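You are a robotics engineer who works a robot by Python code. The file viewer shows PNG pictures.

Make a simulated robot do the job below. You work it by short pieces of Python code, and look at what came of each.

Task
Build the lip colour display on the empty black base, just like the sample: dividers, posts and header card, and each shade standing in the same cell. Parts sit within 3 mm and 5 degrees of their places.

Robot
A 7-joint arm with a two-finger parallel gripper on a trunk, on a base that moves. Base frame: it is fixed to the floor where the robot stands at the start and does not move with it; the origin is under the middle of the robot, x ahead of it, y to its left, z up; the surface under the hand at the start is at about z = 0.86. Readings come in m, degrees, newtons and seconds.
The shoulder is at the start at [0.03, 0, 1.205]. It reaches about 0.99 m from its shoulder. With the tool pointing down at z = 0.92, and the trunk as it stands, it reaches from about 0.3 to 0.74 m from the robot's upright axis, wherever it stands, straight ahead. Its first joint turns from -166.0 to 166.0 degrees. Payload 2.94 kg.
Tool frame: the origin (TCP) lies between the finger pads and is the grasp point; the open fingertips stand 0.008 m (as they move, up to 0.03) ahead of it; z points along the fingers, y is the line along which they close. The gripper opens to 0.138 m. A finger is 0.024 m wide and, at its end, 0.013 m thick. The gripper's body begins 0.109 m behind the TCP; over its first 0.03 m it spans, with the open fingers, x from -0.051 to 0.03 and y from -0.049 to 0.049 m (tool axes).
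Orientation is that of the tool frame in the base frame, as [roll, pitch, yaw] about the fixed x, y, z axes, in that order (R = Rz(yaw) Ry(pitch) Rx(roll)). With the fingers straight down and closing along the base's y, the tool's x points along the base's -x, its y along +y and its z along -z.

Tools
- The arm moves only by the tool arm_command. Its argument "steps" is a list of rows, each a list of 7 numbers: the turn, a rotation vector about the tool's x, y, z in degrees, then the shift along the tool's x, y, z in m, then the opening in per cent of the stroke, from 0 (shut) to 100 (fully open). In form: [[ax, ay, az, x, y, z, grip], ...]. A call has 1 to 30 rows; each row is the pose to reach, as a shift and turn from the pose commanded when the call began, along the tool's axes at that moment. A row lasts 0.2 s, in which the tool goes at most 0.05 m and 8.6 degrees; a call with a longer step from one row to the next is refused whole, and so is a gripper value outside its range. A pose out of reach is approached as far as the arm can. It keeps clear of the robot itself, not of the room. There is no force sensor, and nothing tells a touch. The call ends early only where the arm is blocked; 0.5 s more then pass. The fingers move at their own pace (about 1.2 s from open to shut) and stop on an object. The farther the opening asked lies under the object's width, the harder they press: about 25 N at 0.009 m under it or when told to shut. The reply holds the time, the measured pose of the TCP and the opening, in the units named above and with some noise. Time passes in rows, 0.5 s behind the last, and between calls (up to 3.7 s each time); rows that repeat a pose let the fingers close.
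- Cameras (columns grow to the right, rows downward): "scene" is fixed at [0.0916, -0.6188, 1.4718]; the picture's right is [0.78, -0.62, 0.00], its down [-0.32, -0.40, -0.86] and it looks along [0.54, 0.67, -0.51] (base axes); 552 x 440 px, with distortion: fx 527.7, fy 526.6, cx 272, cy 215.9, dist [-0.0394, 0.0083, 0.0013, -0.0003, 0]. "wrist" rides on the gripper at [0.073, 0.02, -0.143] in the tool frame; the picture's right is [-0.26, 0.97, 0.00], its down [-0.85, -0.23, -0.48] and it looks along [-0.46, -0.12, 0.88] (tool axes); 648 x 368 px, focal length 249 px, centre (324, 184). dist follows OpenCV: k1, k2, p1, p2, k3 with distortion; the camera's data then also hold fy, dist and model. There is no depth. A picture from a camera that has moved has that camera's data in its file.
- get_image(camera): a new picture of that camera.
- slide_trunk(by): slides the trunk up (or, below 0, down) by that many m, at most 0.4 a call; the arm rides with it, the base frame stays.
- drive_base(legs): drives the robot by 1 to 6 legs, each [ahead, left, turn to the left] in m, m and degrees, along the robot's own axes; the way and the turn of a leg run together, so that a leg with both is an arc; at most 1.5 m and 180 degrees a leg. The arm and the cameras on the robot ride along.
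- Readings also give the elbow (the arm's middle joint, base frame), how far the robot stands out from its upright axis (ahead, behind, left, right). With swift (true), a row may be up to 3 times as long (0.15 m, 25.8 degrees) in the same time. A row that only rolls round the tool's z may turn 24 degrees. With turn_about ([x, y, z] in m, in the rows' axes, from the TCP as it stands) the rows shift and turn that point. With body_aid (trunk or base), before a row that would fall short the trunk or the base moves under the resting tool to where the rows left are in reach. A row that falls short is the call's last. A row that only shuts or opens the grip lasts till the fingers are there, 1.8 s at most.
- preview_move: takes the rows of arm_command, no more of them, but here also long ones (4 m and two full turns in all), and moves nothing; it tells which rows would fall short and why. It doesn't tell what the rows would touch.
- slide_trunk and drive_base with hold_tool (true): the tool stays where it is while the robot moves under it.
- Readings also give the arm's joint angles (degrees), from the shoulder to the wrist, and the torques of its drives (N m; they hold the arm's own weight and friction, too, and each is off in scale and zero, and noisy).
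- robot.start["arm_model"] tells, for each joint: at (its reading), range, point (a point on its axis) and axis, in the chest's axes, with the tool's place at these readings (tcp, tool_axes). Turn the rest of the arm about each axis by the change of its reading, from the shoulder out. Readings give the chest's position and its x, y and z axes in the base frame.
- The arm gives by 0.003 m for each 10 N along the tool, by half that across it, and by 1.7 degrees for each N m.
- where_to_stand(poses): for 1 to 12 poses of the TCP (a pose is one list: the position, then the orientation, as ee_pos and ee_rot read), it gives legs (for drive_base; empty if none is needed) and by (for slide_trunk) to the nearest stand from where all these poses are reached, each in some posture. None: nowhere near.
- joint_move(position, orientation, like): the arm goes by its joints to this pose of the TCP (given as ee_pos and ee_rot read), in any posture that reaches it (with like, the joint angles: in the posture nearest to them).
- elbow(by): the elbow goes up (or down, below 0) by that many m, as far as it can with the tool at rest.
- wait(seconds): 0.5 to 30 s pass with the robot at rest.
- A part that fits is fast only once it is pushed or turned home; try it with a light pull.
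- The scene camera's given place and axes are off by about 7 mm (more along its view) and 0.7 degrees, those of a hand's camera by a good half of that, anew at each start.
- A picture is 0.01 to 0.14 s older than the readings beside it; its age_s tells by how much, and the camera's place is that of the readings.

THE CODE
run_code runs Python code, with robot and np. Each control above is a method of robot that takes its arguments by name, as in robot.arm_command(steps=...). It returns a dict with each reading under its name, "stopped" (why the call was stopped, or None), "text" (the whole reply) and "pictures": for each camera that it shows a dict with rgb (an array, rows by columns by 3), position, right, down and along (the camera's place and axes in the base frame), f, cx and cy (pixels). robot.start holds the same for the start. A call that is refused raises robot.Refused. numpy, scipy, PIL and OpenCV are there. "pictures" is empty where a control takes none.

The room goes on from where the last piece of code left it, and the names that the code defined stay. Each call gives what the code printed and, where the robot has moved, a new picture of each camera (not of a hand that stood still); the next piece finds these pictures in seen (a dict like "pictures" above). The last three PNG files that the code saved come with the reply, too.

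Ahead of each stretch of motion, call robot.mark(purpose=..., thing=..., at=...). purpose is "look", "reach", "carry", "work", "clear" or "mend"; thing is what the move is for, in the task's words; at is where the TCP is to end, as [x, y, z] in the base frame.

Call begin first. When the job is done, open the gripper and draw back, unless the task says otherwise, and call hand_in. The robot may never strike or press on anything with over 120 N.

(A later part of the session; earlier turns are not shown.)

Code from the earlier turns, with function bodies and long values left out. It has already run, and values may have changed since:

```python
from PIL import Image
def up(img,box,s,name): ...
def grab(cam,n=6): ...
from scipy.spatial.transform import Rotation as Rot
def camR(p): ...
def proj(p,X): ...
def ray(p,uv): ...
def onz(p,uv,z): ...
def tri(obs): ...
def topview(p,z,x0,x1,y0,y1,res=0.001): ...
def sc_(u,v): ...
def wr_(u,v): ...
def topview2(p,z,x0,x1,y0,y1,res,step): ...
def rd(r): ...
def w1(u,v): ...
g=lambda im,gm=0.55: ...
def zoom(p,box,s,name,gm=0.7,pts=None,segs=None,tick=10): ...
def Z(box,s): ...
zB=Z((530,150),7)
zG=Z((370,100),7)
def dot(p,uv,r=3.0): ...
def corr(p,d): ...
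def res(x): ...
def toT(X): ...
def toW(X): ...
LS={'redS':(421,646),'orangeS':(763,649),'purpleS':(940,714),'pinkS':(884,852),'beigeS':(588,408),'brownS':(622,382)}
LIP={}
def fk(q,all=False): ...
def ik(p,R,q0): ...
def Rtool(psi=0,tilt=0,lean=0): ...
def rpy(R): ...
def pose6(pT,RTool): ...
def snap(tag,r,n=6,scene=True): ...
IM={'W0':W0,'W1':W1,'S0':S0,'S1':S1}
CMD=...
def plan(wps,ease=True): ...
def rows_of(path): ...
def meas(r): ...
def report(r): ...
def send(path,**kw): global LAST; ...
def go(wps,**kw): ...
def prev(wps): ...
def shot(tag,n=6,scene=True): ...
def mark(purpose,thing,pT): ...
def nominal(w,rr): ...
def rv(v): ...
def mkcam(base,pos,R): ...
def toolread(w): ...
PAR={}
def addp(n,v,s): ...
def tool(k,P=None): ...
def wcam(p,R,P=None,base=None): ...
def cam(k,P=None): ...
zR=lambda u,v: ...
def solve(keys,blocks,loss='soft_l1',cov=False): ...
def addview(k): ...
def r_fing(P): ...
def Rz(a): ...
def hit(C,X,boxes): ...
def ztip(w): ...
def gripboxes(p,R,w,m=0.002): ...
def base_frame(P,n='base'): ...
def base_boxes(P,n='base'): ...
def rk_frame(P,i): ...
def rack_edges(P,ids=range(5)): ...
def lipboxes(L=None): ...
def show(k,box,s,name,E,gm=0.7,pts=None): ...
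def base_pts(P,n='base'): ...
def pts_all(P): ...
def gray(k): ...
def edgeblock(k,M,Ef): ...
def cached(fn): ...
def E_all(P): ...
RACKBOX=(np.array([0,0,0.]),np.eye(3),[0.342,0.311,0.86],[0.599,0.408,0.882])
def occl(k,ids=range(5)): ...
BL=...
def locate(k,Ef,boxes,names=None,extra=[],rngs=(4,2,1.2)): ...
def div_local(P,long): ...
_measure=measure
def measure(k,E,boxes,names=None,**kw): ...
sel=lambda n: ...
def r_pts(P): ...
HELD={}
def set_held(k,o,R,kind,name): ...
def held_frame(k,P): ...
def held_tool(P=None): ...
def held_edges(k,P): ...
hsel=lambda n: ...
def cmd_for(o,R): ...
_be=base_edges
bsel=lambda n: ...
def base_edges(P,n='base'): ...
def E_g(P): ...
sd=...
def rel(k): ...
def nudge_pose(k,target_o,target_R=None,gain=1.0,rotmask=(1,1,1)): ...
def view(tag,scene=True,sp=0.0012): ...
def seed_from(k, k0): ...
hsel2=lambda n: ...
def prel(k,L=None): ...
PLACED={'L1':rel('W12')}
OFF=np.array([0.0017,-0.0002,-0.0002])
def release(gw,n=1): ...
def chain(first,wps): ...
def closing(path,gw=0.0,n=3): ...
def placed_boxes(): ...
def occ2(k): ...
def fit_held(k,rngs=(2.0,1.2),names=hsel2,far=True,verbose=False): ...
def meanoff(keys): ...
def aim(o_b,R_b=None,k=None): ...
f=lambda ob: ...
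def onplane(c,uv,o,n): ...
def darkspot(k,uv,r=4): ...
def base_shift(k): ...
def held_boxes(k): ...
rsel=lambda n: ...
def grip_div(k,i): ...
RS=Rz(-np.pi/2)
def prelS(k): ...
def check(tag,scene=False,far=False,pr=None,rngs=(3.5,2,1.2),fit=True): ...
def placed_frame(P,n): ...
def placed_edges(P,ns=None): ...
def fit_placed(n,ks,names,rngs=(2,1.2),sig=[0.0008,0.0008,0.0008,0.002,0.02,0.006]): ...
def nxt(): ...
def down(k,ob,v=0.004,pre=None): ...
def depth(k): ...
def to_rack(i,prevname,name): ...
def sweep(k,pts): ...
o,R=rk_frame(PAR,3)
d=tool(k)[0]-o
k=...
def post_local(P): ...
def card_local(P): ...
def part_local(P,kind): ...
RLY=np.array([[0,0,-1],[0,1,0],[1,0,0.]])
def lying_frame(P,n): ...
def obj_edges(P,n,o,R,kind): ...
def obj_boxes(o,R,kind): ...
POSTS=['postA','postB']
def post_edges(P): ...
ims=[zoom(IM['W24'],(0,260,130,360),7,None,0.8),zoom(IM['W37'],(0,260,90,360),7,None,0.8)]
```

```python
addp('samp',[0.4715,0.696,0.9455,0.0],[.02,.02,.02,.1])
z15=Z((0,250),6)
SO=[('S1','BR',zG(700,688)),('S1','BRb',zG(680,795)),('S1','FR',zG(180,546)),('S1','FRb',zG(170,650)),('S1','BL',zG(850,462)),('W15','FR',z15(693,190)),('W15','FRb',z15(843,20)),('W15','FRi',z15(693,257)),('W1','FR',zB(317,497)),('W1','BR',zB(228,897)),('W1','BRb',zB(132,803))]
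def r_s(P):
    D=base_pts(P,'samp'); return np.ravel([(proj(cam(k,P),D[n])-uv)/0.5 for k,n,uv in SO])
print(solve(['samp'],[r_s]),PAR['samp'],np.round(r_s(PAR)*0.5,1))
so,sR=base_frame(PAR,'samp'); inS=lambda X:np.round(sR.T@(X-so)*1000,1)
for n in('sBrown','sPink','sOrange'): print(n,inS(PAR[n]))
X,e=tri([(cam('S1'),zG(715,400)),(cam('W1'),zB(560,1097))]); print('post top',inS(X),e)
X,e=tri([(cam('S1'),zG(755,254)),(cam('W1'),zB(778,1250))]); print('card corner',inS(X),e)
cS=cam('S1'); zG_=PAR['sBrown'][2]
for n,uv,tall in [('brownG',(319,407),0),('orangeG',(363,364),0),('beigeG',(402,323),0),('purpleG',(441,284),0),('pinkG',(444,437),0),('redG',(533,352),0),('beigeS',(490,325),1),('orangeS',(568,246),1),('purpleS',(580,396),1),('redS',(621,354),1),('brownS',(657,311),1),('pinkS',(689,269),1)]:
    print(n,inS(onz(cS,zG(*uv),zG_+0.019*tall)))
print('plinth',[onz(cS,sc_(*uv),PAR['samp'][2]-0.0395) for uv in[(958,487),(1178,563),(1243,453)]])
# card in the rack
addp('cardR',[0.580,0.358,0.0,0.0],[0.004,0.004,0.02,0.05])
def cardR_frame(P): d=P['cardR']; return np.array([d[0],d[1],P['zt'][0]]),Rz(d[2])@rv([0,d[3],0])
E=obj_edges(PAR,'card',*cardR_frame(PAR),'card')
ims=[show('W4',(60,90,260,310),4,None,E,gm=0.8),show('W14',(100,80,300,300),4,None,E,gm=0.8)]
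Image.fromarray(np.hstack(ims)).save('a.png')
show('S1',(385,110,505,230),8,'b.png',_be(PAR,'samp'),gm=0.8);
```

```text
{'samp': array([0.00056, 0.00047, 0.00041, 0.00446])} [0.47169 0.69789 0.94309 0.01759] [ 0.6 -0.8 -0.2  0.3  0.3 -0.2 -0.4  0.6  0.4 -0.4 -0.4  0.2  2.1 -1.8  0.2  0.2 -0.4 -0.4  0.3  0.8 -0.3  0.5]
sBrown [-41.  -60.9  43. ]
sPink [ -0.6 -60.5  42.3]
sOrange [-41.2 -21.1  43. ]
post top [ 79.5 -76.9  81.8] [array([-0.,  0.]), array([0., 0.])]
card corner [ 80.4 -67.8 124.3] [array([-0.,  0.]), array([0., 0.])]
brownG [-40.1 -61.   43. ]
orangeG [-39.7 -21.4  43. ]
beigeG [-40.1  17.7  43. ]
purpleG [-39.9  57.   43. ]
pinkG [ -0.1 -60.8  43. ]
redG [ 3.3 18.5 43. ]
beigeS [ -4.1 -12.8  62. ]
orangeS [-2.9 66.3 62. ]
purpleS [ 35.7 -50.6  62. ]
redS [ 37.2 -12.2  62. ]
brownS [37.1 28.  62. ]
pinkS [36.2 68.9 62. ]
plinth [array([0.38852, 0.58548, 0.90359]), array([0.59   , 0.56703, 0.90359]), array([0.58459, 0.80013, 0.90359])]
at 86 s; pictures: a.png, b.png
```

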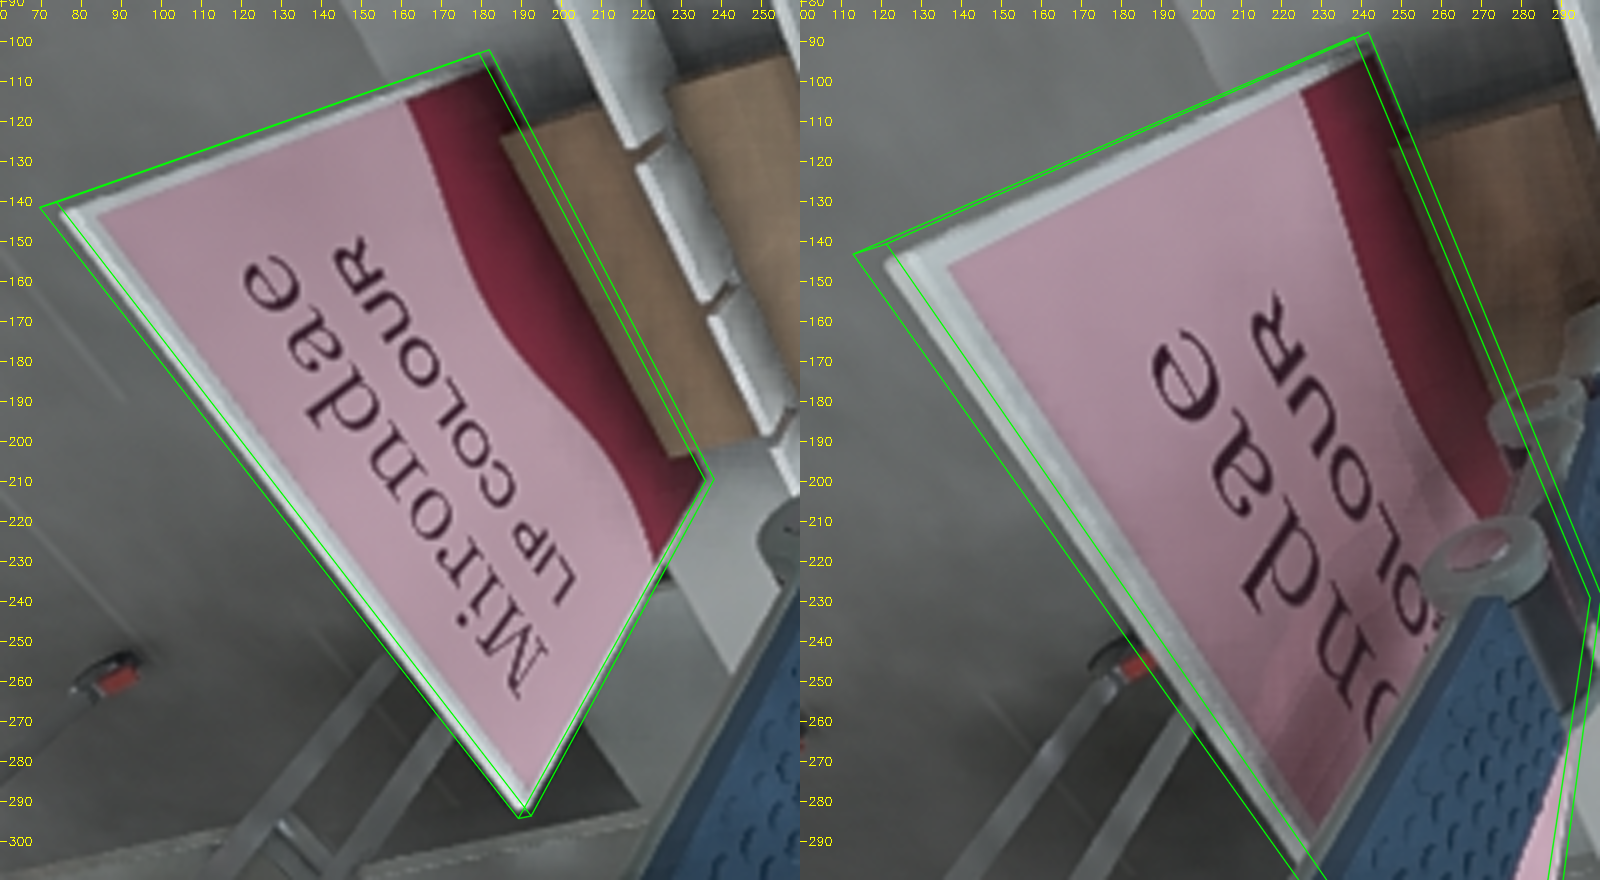

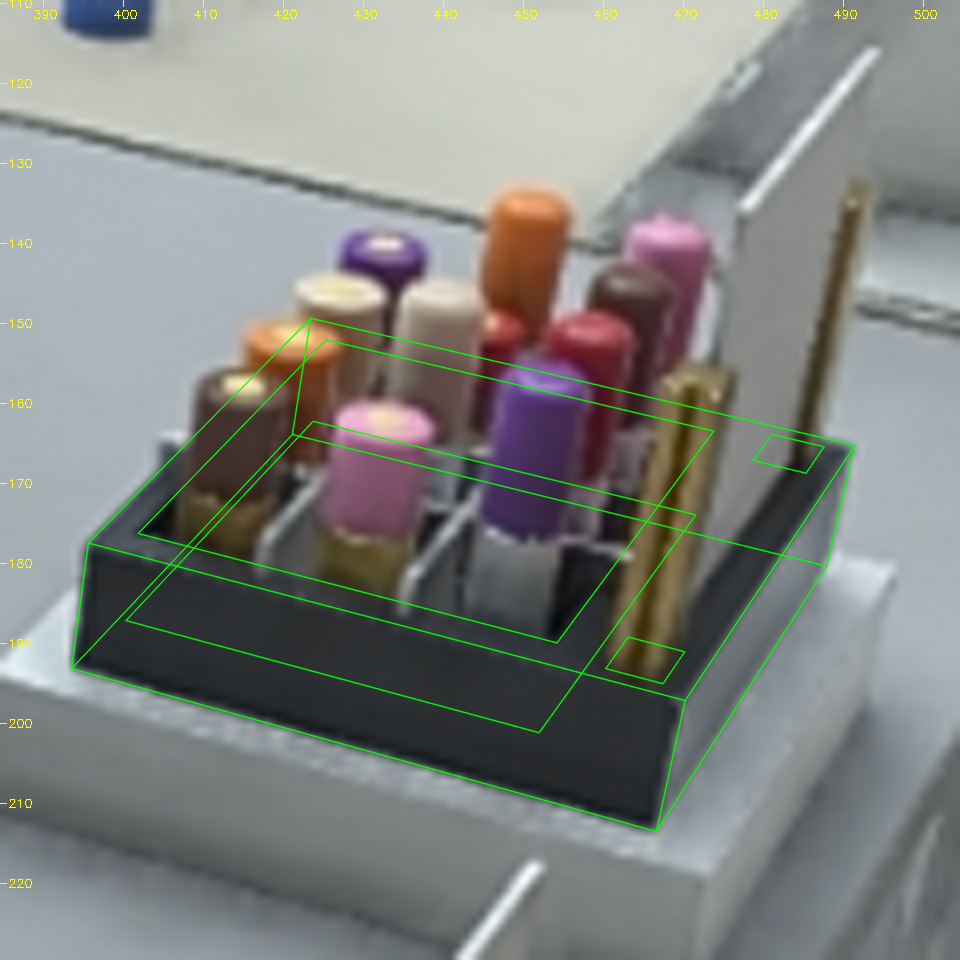

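```python
LAYOUT={'brownG':(-1,0),'orangeG':(-1,1),'beigeG':(-1,2),'purpleG':(-1,3),'pinkG':(0,0),'beigeS':(0,1),'redG':(0,2),'orangeS':(0,3),'purpleS':(1,0),'redS':(1,1),'brownS':(1,2),'pinkS':(1,3)}
PAR['cdim'][:]=[0.0015,0.068,0.125]; PAR['cardR'][:]=[0.5797,0.3582,-0.006,-0.005]
card_edges=lambda P:obj_edges(P,'card',*cardR_frame(P),'card')
for rg in(4,2.5,1.2):
    bs=[]
    for k in('W4','W5','W14','W3','W2','W29','S1'):
        kk='W'+k[1:]; B=gripboxes(*tool(kk),IM[kk]['rd']['gripper_width'])+[RACKBOX]+lipboxes()+obj_boxes(*cardR_frame(PAR),'card')
        M=measure(k,card_edges(PAR),B,names=lambda n:n[5:] in(('topb','endfR','endfL','capR') if k[0]=='W' else('topf','topb','endbL')),rng=rg); bs.append(edgeblock(k,M,card_edges))
    sd=solve(['cardR','cdim'],bs,loss='cauchy')
print(PAR['cardR'],PAR['cdim'],sd); print([b(PAR,True) for b in bs])
for rg in(2,1.2):
    bs=[]
    for k in('W0','W1','W2','W3','W24','W37','S1'):
        kk='W'+k[1:]; B=gripboxes(*tool(kk),IM[kk].get('rd',{}).get('gripper_width',0.138))+lipboxes()
        for n in POSTS: B+=obj_boxes(*lying_frame(PAR,n),'post')
        M=measure(k,post_edges(PAR),B,names=lambda n:n[6]!='g',rng=rg,trim=1.5); bs.append(edgeblock(k,M,post_edges))
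    sd=solve(['postA','postB','pdim','ztab'],bs,loss='cauchy')
for n in sd: print(n,PAR[n],sd[n])
print([b(PAR,True) for b in bs])
```

```text
Traceback (most recent call last):
  File "code53", line 8, in <module>
    kk='W'+k[1:]; B=gripboxes(*tool(kk),IM[kk]['rd']['gripper_width'])+[RACKBOX]+lipboxes()+obj_boxes(*cardR_frame(PAR),'card')
                                        ~~~~~~^^^^^^
KeyError: 'rd'
at 86 s; pictures: none, as the robot has not moved
```

```python
for kk in('W0','W1'): IM[kk]['rd']={'gripper_width':0.138}
for rg in(4,2.5,1.2):
    bs=[]
    for k in('W4','W5','W14','W3','W2','W29','S1'):
        kk='W'+k[1:]; B=gripboxes(*tool(kk),IM[kk]['rd']['gripper_width'])+[RACKBOX]+lipboxes()+obj_boxes(*cardR_frame(PAR),'card')
        M=measure(k,card_edges(PAR),B,names=lambda n:n[5:] in(('topb','endfR','endfL','capR') if k[0]=='W' else('topf','topb','endbL')),rng=rg)
        if M: bs.append(edgeblock(k,M,card_edges))
    sd=solve(['cardR','cdim'],bs,loss='cauchy')
print(PAR['cardR'],PAR['cdim'],sd); print([b(PAR,True) for b in bs])
for rg in(2,1.2):
    bs=[]
    for k in('W0','W1','W2','W3','W24','W37','S1'):
        kk='W'+k[1:]; B=gripboxes(*tool(kk),IM[kk].get('rd',{}).get('gripper_width',0.138))+lipboxes()
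        for n in POSTS: B+=obj_boxes(*lying_frame(PAR,n),'post')
        M=measure(k,post_edges(PAR),B,names=lambda n:n[6]!='g',rng=rg,trim=1.5)
        if M: bs.append(edgeblock(k,M,post_edges))
    sd=solve(['postA','postB','pdim','ztab'],bs,loss='cauchy')
for n in sd: print(n,PAR[n],sd[n])
print([b(PAR,True) for b in bs])
```

```text
[ 0.57951  0.35674 -0.0086   0.00254] [0.00167 0.06697 0.1258 ] {'cardR': array([0.00019, 0.00007, 0.00083, 0.00165]), 'cdim': array([0.00007, 0.00006, 0.00004])}
[{'card:capR': (0.4, 2), 'card:endfL': (0.02, 17), 'card:endfR': (0.31, 37), 'card:topb': (0.13, 69)}, {'card:endfR': (0.28, 55), 'card:topb': (0.08, 24)}, {'card:capR': (-0.55, 7), 'card:endfR': (-0.08, 45), 'card:topb': (-0.04, 42)}, {'card:endfL': (0.03, 10)}, {'card:endfR': (0.62, 2)}, {'card:endfL': (-0.07, 32), 'card:endfR': (-0.16, 57), 'card:topb': (-0.82, 6)}, {'card:endbL': (-0.09, 14), 'card:topb': (0.01, 16), 'card:topf': (0.02, 16)}]
Traceback (most recent call last):
  File "code54", line 16, in <module>
    M=measure(k,post_edges(PAR),B,names=lambda n:n[6]!='g',rng=rg,trim=1.5)
  File "code21", line 17, in measure
    return _measure(k,E,boxes,names=lambda n:nm(n) and 'cap' not in n,**kw)+_measure(k,E,boxes,names=lambda n:nm(n) and 'cap' in n,trim=1.1,step=1.0,**kw)
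                                                                            ~~~~~~~~^^^^^^^^^^^^^^^^^^^^^^^^^^^^^^^^^^^^^^^^^^^^^^^^^^^^^^^^^^^^^^^^^^^^^^
TypeError: measure() got multiple values for keyword argument 'trim'
at 86 s; pictures: none, as the robot has not moved
```

```python
for rg in(2,1.2):
    bs=[]
    for k in('W0','W1','W2','W3','W24','W37','S1'):
        kk='W'+k[1:]; B=gripboxes(*tool(kk),IM[kk].get('rd',{}).get('gripper_width',0.138))+lipboxes()
        for n in POSTS: B+=obj_boxes(*lying_frame(PAR,n),'post')
        M=_measure(k,post_edges(PAR),B,names=lambda n:n[6]!='g',rng=rg,trim=1.5)
        if M: bs.append(edgeblock(k,M,post_edges))
    sd=solve(['postA','postB','pdim','ztab'],bs,loss='cauchy')
for n in sd: print(n,PAR[n],sd[n])
print([b(PAR,True) for b in bs])
SH=np.array([-0.1507,0.3518,1.2047])
# tool with camera on the far/upper side; tilt>0 = pointing away from the robot
def Rpost(tilt,yaw=0): return Rz(np.radians(yaw))@rv([0,-np.radians(tilt),0])@Rtool(180)
print(Rpost(50))
def tip2tcp(tip,R,w=0.02): return np.array(tip)-R[:,2]*ztip(w)
for name,tip,R in [('pickA',[0.335,0.097,0.871],Rpost(50)),('pickB',[0.357,0.158,0.871],Rpost(50,3.3)),('sockR',[0.289,0.474,0.945],Rpost(-40)),('sockL',[0.289,0.624,0.945],Rpost(-40)),('sockL up',[0.289,0.624,0.99],Rpost(-40))]:
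    out=[]
    for q0 in([20,20,0,120,0,-20,150],[20,20,0,120,0,-20,-150],[-20,40,0,60,0,100,-150],[-20,40,0,60,0,100,150],[20,20,0,120,150,20,0],[20,20,0,120,-150,20,0]):
        q,e=ik(tip2tcp(tip,R)-SH,R,np.array(q0,float)); 
        if e<0.5: out.append(tuple(np.round(q).astype(int).tolist()))
    print(name,out)
```

```text
postA [ 0.40496  0.09693 -0.00437] [0.0001  0.00006 0.0011 ]
postB [0.42711 0.16199 0.05644] [0.00012 0.00008 0.00119]
pdim [0.00662 0.00995 0.10988 0.0021  0.005  ] [0.00003 0.00003 0.00013 0.001   0.002  ]
ztab [0.85798] [0.00006]
[{'postA:botb': (0.13, 2), 'postA:lbL': (0.05, 24), 'postA:lbR': (0.17, 24), 'postA:lfR': (-1.74, 23), 'postA:topb': (0.11, 3), 'postB:botb': (0.12, 2), 'postB:lbL': (-0.09, 22), 'postB:lbR': (0.11, 22), 'postB:lfR': (-0.3, 22), 'postB:topb': (0.07, 2)}, {'postA:botb': (-0.11, 2), 'postA:lbL': (-1.15, 13), 'postA:lbR': (0.32, 14), 'postA:lfL': (0.18, 14), 'postA:topb': (-0.26, 2), 'postA:topf': (-0.19, 2), 'postB:botb': (-0.33, 2), 'postB:lbL': (-0.98, 14), 'postB:lbR': (0.56, 12), 'postB:lfL': (-0.12, 13), 'postB:topb': (-0.17, 2), 'postB:topf': (-0.15, 2)}, {'postA:botb': (-0.24, 2), 'postA:lbL': (-1.15, 17), 'postA:lbR': (0.75, 16), 'postA:lfL': (0.02, 16), 'postA:topb': (-0.29, 2), 'postA:topf': (-0.06, 2), 'postB:botb': (-0.82, 2), 'postB:lbL': (0.17, 18), 'postB:lbR': (-0.21, 17), 'postB:lfL': (0.75, 17), 'postB:topb': (-0.13, 2), 'postB:topf': (-0.09, 2)}, {'postA:botb': (-0.1, 7), 'postA:lbL': (-0.02, 13), 'postA:lbR': (0.31, 7), 'postA:lfL': (0.24, 13), 'postB:botb': (-0.39, 5), 'postB:lbL': (0.09, 35), 'postB:lbR': (0.57, 26), 'postB:lfL': (0.14, 33)}, {'postA:lbL': (-0.41, 23), 'postA:lbR': (0.04, 20), 'postA:lfL': (0.05, 23), 'postB:lbL': (-0.33, 14), 'postB:lbR': (0.1, 14), 'postB:lfL': (0.09, 17), 'postB:topb':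 (-0.69, 1), 'postB:topf': (0.21, 3)}, {'postA:lbL': (0.08, 17), 'postA:lbR': (-1.01, 17), 'postA:lfL': (-0.94, 20), 'postB:lbL': (0.4, 14), 'postB:lbR': (-0.88, 13), 'postB:lfL': (-0.72, 16), 'postB:topb': (0.84, 1), 'postB:topf': (0.11, 3)}, {'postA:botb': (0.47, 2), 'postA:botf': (0.29, 2), 'postA:lbL': (-0.04, 15), 'postA:lbR': (-0.19, 13), 'postA:lfR': (0.08, 11), 'postA:topb': (0.26, 2), 'postB:botb': (0.52, 2), 'postB:botf': (0.34, 2), 'postB:lbL': (-0.26, 22), 'postB:lbR': (-0.32, 22), 'postB:lfR': (-0.1, 22), 'postB:topb': (0.32, 2)}]
[[ 0.64279 -0.       0.76604]
 [-0.      -1.       0.     ]
 [ 0.76604 -0.      -0.64279]]
pickA [(64, 51, 16, 129, -47, -40, 170), (36, 50, -14, 129, -50, -57, -170), (36, 50, -14, 129, -50, -57, -170), (71, 53, 24, 129, -44, -35, 163), (46, 49, -3, 129, 130, 51, 4), (104, 80, 58, 129, -162, 23, -105)]
pickB [(52, 50, 12, 132, -40, -45, 170), (25, 51, -16, 132, -44, -59, -170), (25, 51, -16, 132, -44, -59, -170), (59, 51, 20, 132, -38, -41, 163), (39, 49, -1, 132, 137, 51, 0), (98, 83, 60, 132, -162, 30, -105)]
sockR [(-33, 64, -39, 71, 34, 98, 170), (-4, 58, 13, 71, -2, 90, -164), (-9, 58, 5, 71, 4, 90, -169), (-33, 64, -39, 71, 34, 98, 170), (8, 63, 36, 71, 162, -92, 27), (-20, 59, -16, 71, -162, -92, 1)]
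sockL [(-17, 67, 16, 54, 3, 96, -152), (-21, 66, 8, 54, 9, 96, -156), (-7, 72, 42, 54, 162, -98, 39), (-26, 66, -3, 54, -162, -98, 20)]
sockL up [(-17, 63, 17, 55, 4, 100, -151), (-21, 62, 8, 55, 10, 100, -155), (-5, 69, 45, 54, 162, -101, 41), (-26, 62, -3, 54, -162, -101, 21)]
at 86 s; pictures: none, as the robot has not moved
```

```python
def boxsegs(o,R,lo,hi):
    c=np.array([[x,y,z] for x in(lo[0],hi[0]) for y in(lo[1],hi[1]) for z in(lo[2],hi[2])]); P=o+c@R.T
    return [(P[i],P[j]) for i in range(8) for j in range(i+1,8) if bin(i^j).count('1')==1]
def handgeo(p,R):
    c=wcam(p,R)
    return [(c['position'],camR(c),[-0.015,-0.015,-0.031],[0.015,0.015,0.0]),(p,R,[-0.051,-0.049,-0.185],[0.030,0.049,-0.109]),(p,R,[0.03,-0.006,-0.175],[0.08,0.03,-0.155])]
ims=[]
for ks,kw,box,s in[('S0','W0',(135,25,245,120),6),('S5','W5',(320,150,410,245),6)]:
    segs=sum([boxsegs(*b) for b in handgeo(*tool(kw))],[]); ims.append(zoom(cam(ks),box,s,None,0.7,segs=segs))
Image.fromarray(np.hstack(ims)).save('a.png')
ims=[]
for ks,kw,box,s in[('S41','W41',(265,85,345,165),7),('S3','W3',(250,55,360,135),7)]:
    segs=sum([boxsegs(*b) for b in handgeo(*tool(kw))],[]); ims.append(zoom(cam(ks),box,s,None,0.7,segs=segs))
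Image.fromarray(np.hstack(ims)).save('b.png')
```

```text
at 86 s; pictures: a.png, b.png
```

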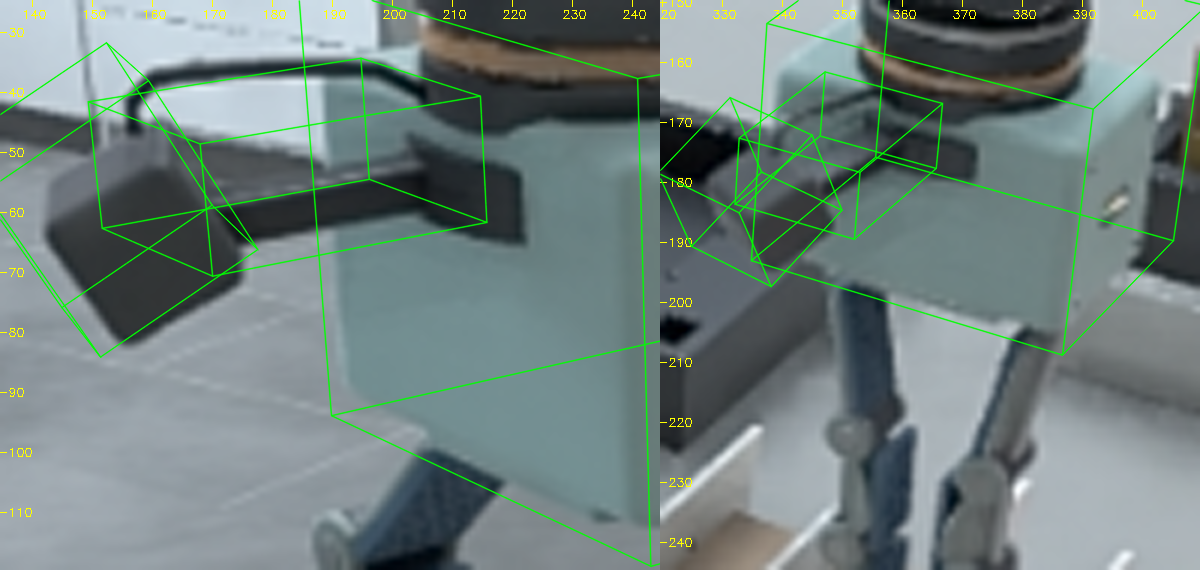

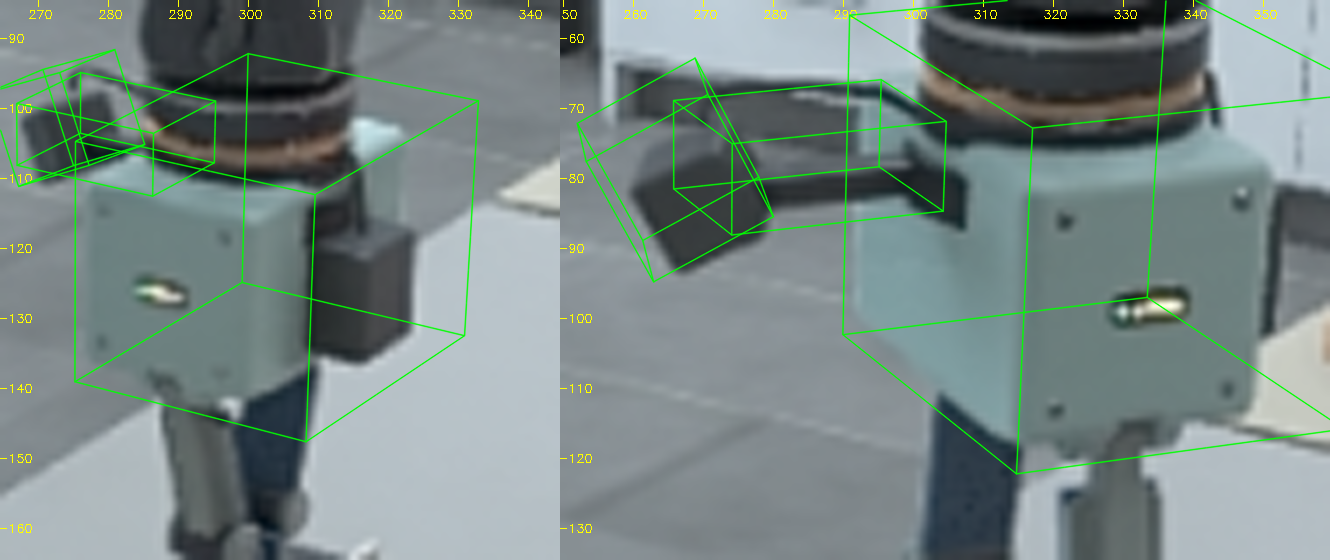

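```python
addp('ldim',[0.012,0.0105],0.002)
HG,HS=0.069,0.093; ZT=0.860
for n in LAYOUT: addp('lip'+n,LIP[n][:2],0.01)
def sil(c,xy,r,z0,z1):
    d=np.array(xy)-c['position'][:2]; D=np.linalg.norm(d); u=d/D; v=np.array([-u[1],u[0]]); s=min(r/D,0.99); out=[]
    for e in(-1,1):
        q=np.array(xy)-u*r*s+e*v*r*np.sqrt(1-s*s); out.append((np.r_[q,z0],np.r_[q,z1]))
    return out
def lip_edges(k,P,ns):
    c=cam(k,P); E={}
    for n in ns:
        G=n[-1]=='G'; a,b=sil(c,P['lip'+n],P['ldim'][0 if G else 1],ZT+(0.038 if G else 0.05),ZT+(0.065 if G else 0.083)); E[n+':0']=a; E[n+':1']=b
    return E
def chroma(k):
    w=IM[k]
    if 'ch' not in w: f=w['f32']; w['ch']=(f.max(2)-f.min(2)).astype(np.float32)*1.0
    return w['ch']
def lip_boxes_except(n): return [(np.array([*PAR['lip'+m],ZT]),np.eye(3),[-.013,-.013,0],[.013,.013,(HG if m[-1]=='G' else HS)+0.002]) for m in ONTABLE if m!=n]
ONTABLE=list(LAYOUT)
def lip_blocks(ks,ns,rg):
    bs=[]
    for k in ks:
        kk='W'+k[1:]; B0=gripboxes(*tool(kk),IM[kk]['rd']['gripper_width']); M=[]
        for n in ns:
            M+=_measure(k,lip_edges(k,PAR,[n]),B0+lip_boxes_except(n),rng=rg,img=chroma(k),trim=1.0,step=2.0,thr=4)
        if M: bs.append(edgeblock(k,M,(lambda k:lambda P:lip_edges(k,P,ns))(k)))
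    return bs
for n in LAYOUT:
    if n[-1]=='S':
        uv=sc_(*LS[n]); PAR['lip'+n][:]=onz(cam('S1'),uv,0.951)[:2]
KS=['W0','W1','W2','W3','W7','W15','W24','W37','S1']
for rg in(4,2.5,1.5):
    bs=lip_blocks(KS,list(LAYOUT),rg); sd=solve(['ldim']+['lip'+n for n in LAYOUT],bs,loss='cauchy')
print(PAR['ldim'])
for n in LAYOUT: print(n,PAR['lip'+n],np.round(sd['lip'+n]*1000,2),np.round((PAR['lip'+n]-LIP[n][:2])*1000,1))
def circ(xy,r,z): a=np.linspace(0,2*np.pi,13); P=np.stack([xy[0]+r*np.cos(a),xy[1]+r*np.sin(a),np.full(13,z)],1); return list(zip(P[:-1],P[1:]))
def lipsegs(ns): return sum([circ(PAR['lip'+n],PAR['ldim'][int(n[-1]=='S')],ZT+h) for n in ns for h in(0,HG if n[-1]=='G' else HS)],[])
zoom(cam('W3'),(20,10,280,215),5,'a.png',0.8,segs=lipsegs(LAYOUT)); zoom(cam('W1'),(220,10,580,305),3.8,'b.png',0.8,segs=lipsegs(LAYOUT));
```

```text
[0.01218 0.01094]
brownG [0.10997 0.04342] [0.17 0.21] [-0.8 -1.2]
orangeG [0.0523  0.15946] [0.38 0.28] [-0.7  0.4]
beigeG [0.48533 0.04648] [0.14 0.17] [ 0.  -0.2]
purpleG [0.16687 0.41433] [0.05 0.12] [-0.4  0.6]
pinkG [0.25128 0.18859] [0.08 0.16] [-0.   0.2]
beigeS [0.07501 0.45387] [0.12 0.34] [ 1.2 -1.1]
redG [0.41158 0.04061] [0.16 0.21] [-0.2  0. ]
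orangeS [0.40331 0.2189 ] [0.11 0.1 ] [ 1.1 -3.8]
purpleS [0.53191 0.22136] [0.12 0.09] [ 1.9 -4.6]
redS [0.20868 0.09179] [0.25 0.24] [-2.1 -3.3]
brownS [0.06674 0.51886] [0.11 0.06] [ 1.8 -0.5]
pinkS [0.55756 0.09228] [0.11 0.1 ] [ 1.5 -5. ]
at 86 s; pictures: a.png, b.png
```

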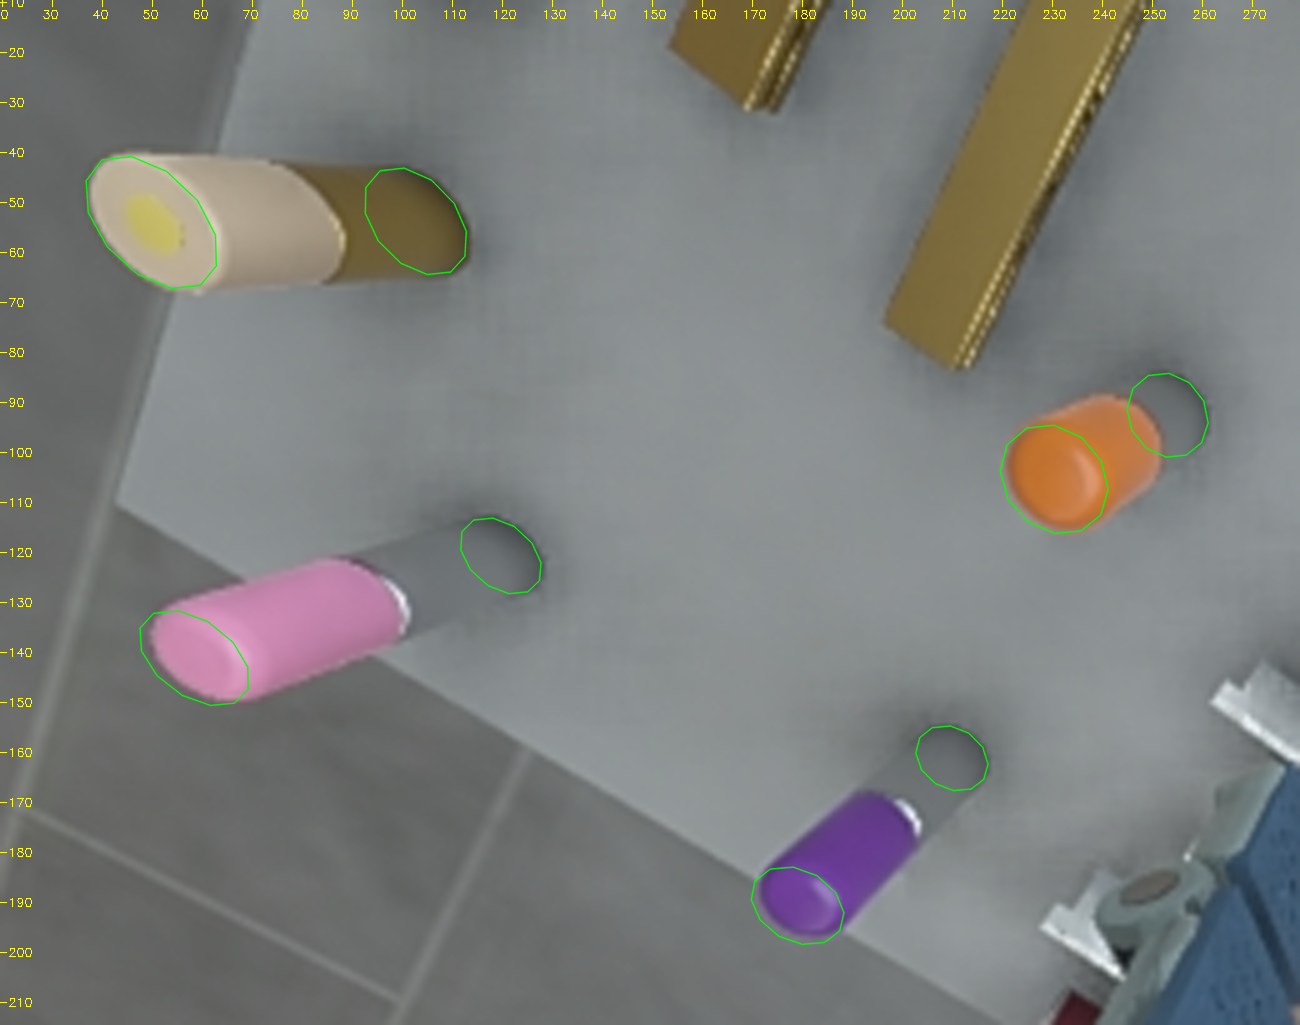

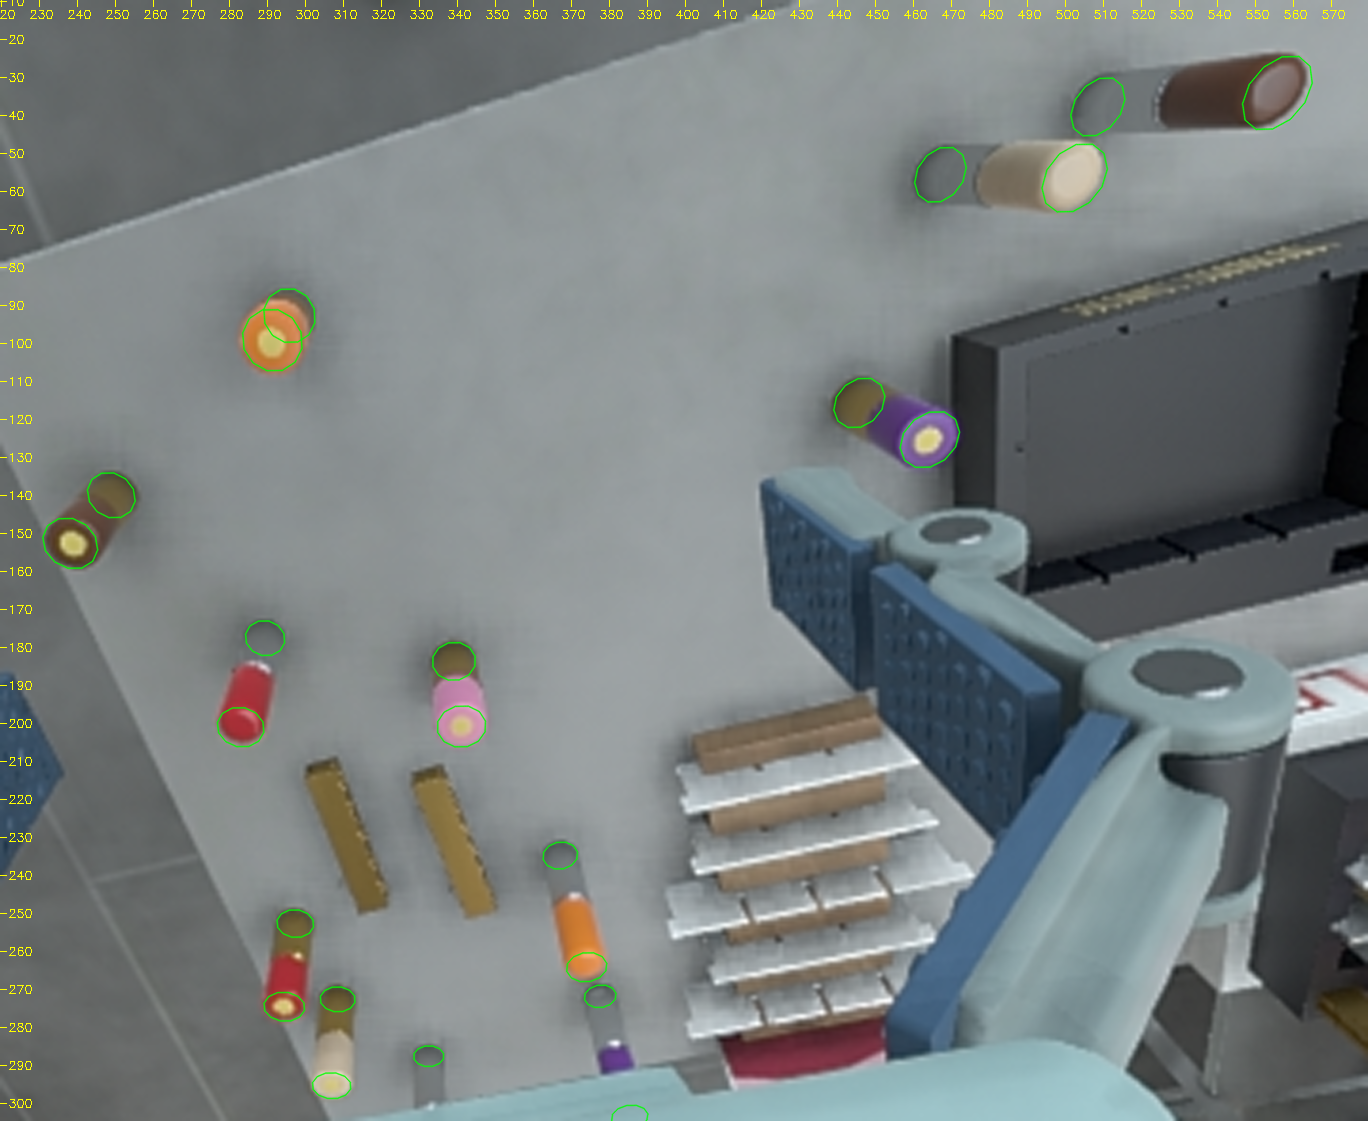

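```python
def cylpts(xy,r,z0,z1):
    a=np.linspace(0,2*np.pi,20,endpoint=False); zs=np.r_[np.arange(z0,z1,0.005),z1]
    return np.vstack([np.stack([xy[0]+r*np.cos(a),xy[1]+r*np.sin(a),np.full(20,z)],1) for z in zs]+[np.stack([xy[0]+r/2*np.cos(a),xy[1]+r/2*np.sin(a),np.full(20,z1)],1)])
def boxpts(o,R,lo,hi,d=0.004):
    ax=[np.linspace(lo[i],hi[i],max(2,int((hi[i]-lo[i])/d)+1)) for i in range(3)]; G=np.stack(np.meshgrid(*ax,indexing='ij'),-1).reshape(-1,3)
    m=np.zeros(len(G),bool)
    for i in range(3): m|=(G[:,i]==ax[i][0])|(G[:,i]==ax[i][-1])
    return o+G[m]@R.T
def cell(n,frame='base'):
    i,j=LAYOUT[n]; o,R=base_frame(PAR,frame); return o+R@[i*0.040,(j-1.5)*0.040,0]
LRAD=lambda n:0.0122 if n[-1]=='G' else 0.011
LH=lambda n:HG if n[-1]=='G' else HS
STATIC={}
so,sR=base_frame(PAR,'samp')
STATIC['sample']=np.vstack([cylpts(cell(n,'samp'),LRAD(n),0.94,so[2]-0.027+LH(n)) for n in LAYOUT]+[boxpts(so,sR,[0.0795,-0.068,0],[0.0825,0.068,0.126]),boxpts(so,sR,[0.074,-0.085,0],[0.088,-0.065,0.083]),boxpts(so,sR,[0.074,0.065,0],[0.088,0.085,0.083]),boxpts(so,sR,[-0.068,-0.092,-0.04],[0.096,0.092,0.012],0.008),boxpts(so,sR,[-0.09,-0.125,-0.08],[0.12,0.115,-0.04],0.01)])
STATIC['rack']=boxpts(np.zeros(3),np.eye(3),*RACKBOX[2:],0.008)
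INCELL=[]; CARD_IN_RACK=[True]
def obstacles(skip=()):
    O=dict(STATIC); bo,bR=base_frame(PAR)
    O['base']=np.vstack([boxpts(*b,0.005) for b in base_boxes(PAR)])
    for n,(o,R) in PLACED.items(): O[n]=np.vstack([boxpts(bo+bR@o,bR@R,lo,hi) for lo,hi in part_local(PAR,{'L':'long','S':'short','P':'post','C':'card'}[n[0]])[1]])
    for n in ONTABLE: O[n]=cylpts(PAR['lip'+n],LRAD(n),ZT,ZT+LH(n))
    for n in INCELL: O['cell_'+n]=cylpts(cell(n),LRAD(n),0.9,bo[2]-0.027+LH(n))
    for n in POSTS: O[n]=np.vstack([boxpts(*b) for b in obj_boxes(*lying_frame(PAR,n),'post')])
    if CARD_IN_RACK[0]: O['card']=boxpts(*obj_boxes(*cardR_frame(PAR),'card')[0])
    return {k:v for k,v in O.items() if k not in skip}
def handboxes(p,R,w):
    c=wcam(p,R); zt=ztip(w)
    B={'camera':(c['position'],camR(c),[-0.014,-0.014,-0.028],[0.014,0.014,0.0]),'body':(p,R,[-0.031,-0.049,-0.185],[0.030,0.049,-0.109]),'plug':(p,R,[-0.051,-0.02,-0.165],[-0.03,0.02,-0.109]),
       'bracket':(p,R,[0.03,-0.008,-0.168],[0.075,0.028,-0.148]),'wrist':(p,R,[-0.05,-0.05,-0.32],[0.05,0.05,-0.185])}
    for s,sn in((-1,'-'),(1,'+')):
        def bx(n,y0,y1,x,z0,z1): B[n+sn]=(p,R,[-x,min(s*y0,s*y1),z0],[x,max(s*y0,s*y1),z1])
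        bx('tip',w/2,w/2+0.0145,0.012,zt-0.04,zt); bx('knuckle',w/2+0.004,w/2+0.021,0.016,zt-0.045,zt-0.027); bx('mid',w/2+0.002,w/2+0.022,0.016,zt-0.09,zt-0.04)
        for i,f in enumerate(np.linspace(0,1,5)[:-1]):
            y=(w/2+0.013)*(1-f-.12)+0.03*(f+.12); z=(zt-0.08)*(1-f)+(-0.109)*f; bx('link%d'%i,y-0.011,y+0.011,0.013,z-0.016,z)
    return B
def bdist(b,X):
    o,R,lo,hi=b; L=(X-o)@R; d=np.maximum(np.array(lo)-L,L-np.array(hi)); return (np.linalg.norm(np.maximum(d,0),axis=1)+np.minimum(d.max(1),0)).min()
def lowest(b): o,R,lo,hi=b; return min((o+R@[x,y,z])[2] for x in(lo[0],hi[0]) for y in(lo[1],hi[1]) for z in(lo[2],hi[2]))
def clear(path,skip=(),held=None,top=5,wmin=0.0,heldskip=()):
    O=obstacles(skip); res={}; cen={k:(v.mean(0),np.linalg.norm(v-v.mean(0),axis=1).max()) for k,v in O.items()}
    dense=[]
    for a,b in zip(path[:-1],path[1:]):
        dense+=[a,((a[0]+b[0])/2,Rot.from_matrix([a[1],b[1]]).mean().as_matrix(),(a[2]+b[2])/2)]
    for i,(p,R,w) in enumerate(dense+[path[-1]]):
        p=p+OFF; B=handboxes(p,R,max(w,wmin))
        if held is not None:
            for j,(ho,hR,lo,hi) in enumerate(held): B['held%d'%j]=(p+R@ho,R@hR,lo,hi)
        for bn,b in B.items():
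            if not bn.startswith('held'):
                d=lowest(b)-ZT
                if d<res.get('table',(9,))[0]: res['table']=(d,bn,i/2)
            for on,X in O.items():
                if np.linalg.norm(cen[on][0]-p)-cen[on][1]>0.35 or (bn.startswith('held') and on in heldskip): continue
                bc=b[0]+b[1]@((np.array(b[2])+b[3])/2)
                if np.linalg.norm(cen[on][0]-bc)-cen[on][1]-np.linalg.norm(np.array(b[3])-b[2])/2>min(0.05,res.get(on,(9,))[0]): continue
                d=bdist(b,X)
                if d<res.get(on,(9,))[0]: res[on]=(d,bn,i/2)
    s=sorted(res.items(),key=lambda t:t[1][0])[:top]; print('clearance mm:',[(k,round(v[0]*1000,1),v[1],v[2]) for k,v in s]); return s
def post_pick(n,th,s,w=0.034):
    o,R=lying_frame(PAR,n); Rt=Rtool(np.degrees(PAR[n][2]),th); tip=o+R@[0,0,s]; tip[2]=ZT+0.012*np.sin(np.radians(th))+0.002
    return tip-Rt[:,2]*ztip(0.02),Rt
for n in POSTS:
    for th in(40,45,50):
        for s in(0.06,0.075):
            p,Rt=post_pick(n,th,s); q,e=ik(p-SH,Rt,np.array([30,45,0,120,0,-20,-20.])); print(n,th,s,np.round(q).astype(int),round(e,1),end=' '); clear([(p-OFF+[0,0,dz],Rt,0.034) for dz in(0.08,0.06,0.04,0.02,0)],skip=[n],top=4)
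bo,bR=base_frame(PAR)
for sb in(-1,1):
    for th in(40,45,50):
        Rt=Rtool(0,th-90); tip=bo+bR@[0.081+0.005,sb*0.075,-0.027+0.065]; p=tip-Rt[:,2]*ztip(0.02); q,e=ik(p-SH,Rt,np.array([-20,60,0,60,0,90,0.])); print('socket',sb,th,np.round(q).astype(int),round(e,1),end=' '); clear([(p-OFF,Rt,0.034)],top=3)
```

```text
postA 40 0.06 [ 65  48  25 126 -38 -21 -13] 0.0 clearance mm: [('table', np.float64(2.1), 'tip-', 4.0), ('redS', np.float64(12.4), 'body', 4.0), ('postB', np.float64(14.1), 'knuckle+', 4.0), ('pinkG', np.float64(42.4), 'link1+', 4.0)]
postA 40 0.075 [ 65  47  22 128 -41 -23 -10] 0.0 clearance mm: [('table', np.float64(2.1), 'tip-', 4.0), ('redS', np.float64(3.9), 'body', 4.0), ('postB', np.float64(17.0), 'tip+', 4.0), ('pinkG', np.float64(39.0), 'link1+', 4.0)]
postA 45 0.06 [ 59  48  14 127 -46 -33  -4] 0.0 clearance mm: [('redS', np.float64(0.2), 'body', 4.0), ('table', np.float64(2.1), 'tip-', 4.0), ('postB', np.float64(13.2), 'knuckle+', 4.0), ('pinkG', np.float64(39.6), 'link1+', 4.0)]
postA 45 0.075 [ 58  47  12 129 -47 -35  -4] 0.0 clearance mm: [('redS', np.float64(-3.8), 'body', 4.0), ('table', np.float64(2.1), 'tip-', 4.0), ('postB', np.float64(17.0), 'tip+', 4.0), ('pinkG', np.float64(37.8), 'link1+', 4.0)]
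postA 50 0.06 [ 56  50   9 128 -47 -43  -4] 0.0 clearance mm: [('redS', np.float64(-10.8), 'body', 4.0), ('table', np.float64(2.1), 'tip-', 4.0), ('postB', np.float64(12.4), 'knuckle+', 4.0), ('pinkG', np.float64(37.9), 'link1+', 4.0)]
postA 50 0.075 [ 57  49   8 130 -49 -45  -4] 0.0 clearance mm: [('redS', np.float64(-10.7), 'body', 4.0), ('table', np.float64(2.1), 'tip-', 4.0), ('postB', np.float64(17.0), 'tip+', 4.0), ('pinkG', np.float64(37.8), 'link0+', 4.0)]
postB 40 0.06 [ 54  46  21 128 -32 -25 -14] 0.0 clearance mm: [('table', np.float64(2.1), 'tip-', 4.0), ('postA', np.float64(14.9), 'knuckle-', 4.0), ('pinkG', np.float64(26.9), 'link2+', 4.0), ('orangeS', np.float64(29.7), 'tip+', 2.5)]
postB 40 0.075 [ 55  45  20 130 -34 -26 -13] 0.0 clearance mm: [('table', np.float64(2.1), 'tip-', 4.0), ('postA', np.float64(14.2), 'knuckle-', 4.0), ('pinkG', np.float64(15.4), 'link1+', 4.0), ('redS', np.float64(21.8), 'body', 4.0)]
postB 45 0.06 [ 52  47  16 130 -37 -34 -10] 0.0 clearance mm: [('table', np.float64(2.1), 'tip-', 4.0), ('postA', np.float64(13.8), 'knuckle-', 4.0), ('pinkG', np.float64(17.7), 'link2+', 4.0), ('redS', np.float64(19.6), 'body', 4.0)]
postB 45 0.075 [ 52  47  14 132 -38 -36 -10] 0.0 clearance mm: [('table', np.float64(2.1), 'tip-', 4.0), ('pinkG', np.float64(7.1), 'link1+', 4.0), ('redS', np.float64(9.5), 'body', 4.0), ('postA', np.float64(13.0), 'knuckle-', 4.0)]
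postB 50 0.06 [ 50  50  12 131 -39 -44  -9] 0.0 clearance mm: [('table', np.float64(2.1), 'tip-', 4.0), ('redS', np.float64(6.2), 'body', 4.0), ('pinkG', np.float64(8.2), 'link2+', 4.0), ('postA', np.float64(12.9), 'knuckle-', 4.0)]
postB 50 0.075 [ 51  50  11 133 -41 -46 -10] 0.0 clearance mm: [('pinkG', np.float64(-1.4), 'link1+', 4.0), ('redS', np.float64(-0.7), 'body', 4.0), ('table', np.float64(2.1), 'tip-', 4.0), ('postA', np.float64(12.0), 'knuckle-', 4.0)]
socket -1 40 [-11  70   0  53   9 106   9] 0.0 clearance mm: [('base', np.float64(29.0), 'tip+', 0.0), ('S3', np.float64(32.7), 'tip+', 0.0), ('S2', np.float64(52.6), 'tip+', 0.0)]
socket -1 45 [-12  65  -1  61   9  99   8] 0.0 clearance mm: [('base', np.float64(29.7), 'tip+', 0.0), ('S3', np.float64(33.3), 'tip+', 0.0), ('S2', np.float64(52.9), 'tip+', 0.0)]
socket -1 50 [-12  60  -2  68   9  92   8] 0.0 clearance mm: [('base', np.float64(30.4), 'tip+', 0.0), ('S3', np.float64(33.7), 'tip+', 0.0), ('S2', np.float64(53.1), 'tip+', 0.0)]
socket 1 40 [-17  81  23  31   0 113  30] 6.1 clearance mm: [('sample', np.float64(3.3), 'plug', 0.0), ('base', np.float64(29.0), 'tip+', 0.0), ('S1', np.float64(31.6), 'tip-', 0.0)]
socket 1 45 [-22  75   4  40  13 107  24] 0.0 clearance mm: [('sample', np.float64(15.3), 'plug', 0.0), ('base', np.float64(29.7), 'tip+', 0.0), ('S1', np.float64(32.2), 'tip-', 0.0)]
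socket 1 50 [-23  68   3  50  13  99  22] 0.0 clearance mm: [('sample', np.float64(26.7), 'plug', 0.0), ('base', np.float64(30.4), 'tip+', 0.0), ('S1', np.float64(32.5), 'tip-', 0.0)]
at 86 s; pictures: none, as the robot has not moved
```

```python
pB,RB=post_pick('postB',45,0.064); pB=pB-OFF
p0=CMD['p'].copy(); HELD.clear()
first=chain(release(0.014,2),[dict(p=p0+[0,0,0.03],v=0.02)])
old=dict(CMD); CMD['p'],CMD['R'],CMD['g']=first[-1]
wps=[dict(p=p0+[0.015,-0.015,0.08],r=0.03),dict(p=pB+[0,0,0.105],R=RB,g=0.034,r=0.03),dict(p=pB+[0,0,0.02],v=0.028)]
path=plan(wps); CMD.update(old)
clear(path,skip=['postB']); prev(wps)
```

```text
clearance mm: [('table', np.float64(22.1), 'tip-', 12.0), ('postA', np.float64(22.2), 'tip-', 12.0), ('pinkG', np.float64(26.7), 'mid+', 12.0), ('redS', np.float64(30.6), 'body', 12.0), ('L1', np.float64(32.5), 'tip-', 0.0)]
14 rows: every row is in reach
at 86 s; pictures: scene, wrist
```

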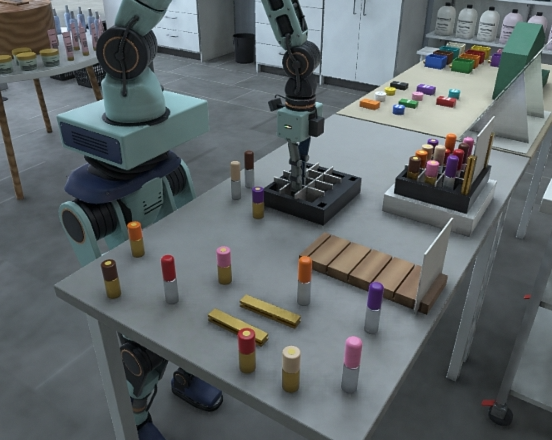

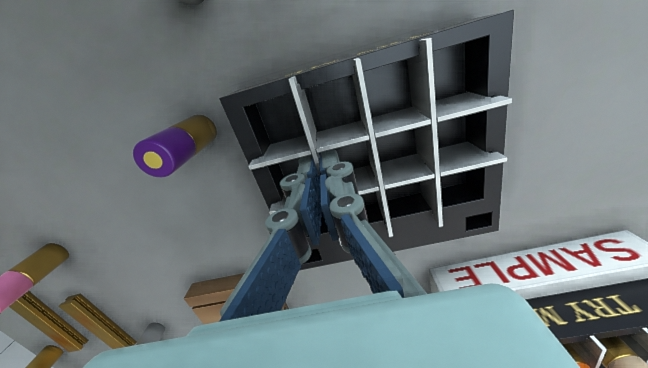

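```python
mark('clear','third short divider',p0+[0,0,0.03]); send(first)
mark('reach','first post',pB+OFF); send(path)
k=view(nxt()); PAR['v'+k][:3]=CMD['p']+OFF-IM[k]['t0'][0]; print(k)
zoom(cam(k),(0,0,648,368),2.4,'a.png',0.8,segs=list(post_edges(PAR).values())+lipsegs(ONTABLE),tick=50)
zoom(cam(k),(200,20,400,220),6,'b.png',0.8); zoom(cam('S'+k[1:]),(100,130,330,360),5,'c.png',0.8);
```

```text
t 87.2 stop None cmd [0.21133 0.50913 0.95364] err mm [ 0.2  0.1 -0.8] deg [ 0.08 -0.02  0.16] w 0.0141 q [-33.6, 24.0, -9.4, 129.1, 8.6, 27.4, 17.0] tq [-0.12, -12.8, -1.0, -2.92, -0.09, 0.12, 0.23] chestz 1.2047 {"joints allow a turn about the tool's z of": [210.0, -260.0]}
t 90.8 stop None cmd [0.34034 0.15738 0.9119 ] err mm [-0.7 -0.5  0.3] deg [-0.06 -0.2   0.2 ] w 0.0335 q [77.2, 54.4, 43.1, 131.7, -10.2, -23.5, -49.8] tq [-0.24, -14.02, 5.27, -0.03, -0.3, -0.77, 0.25] chestz 1.2033 {"joints allow a turn about the tool's z of": [330.0, -260.0]}
W42
at 91 s; pictures: scene, wrist, a.png, b.png, c.png
```

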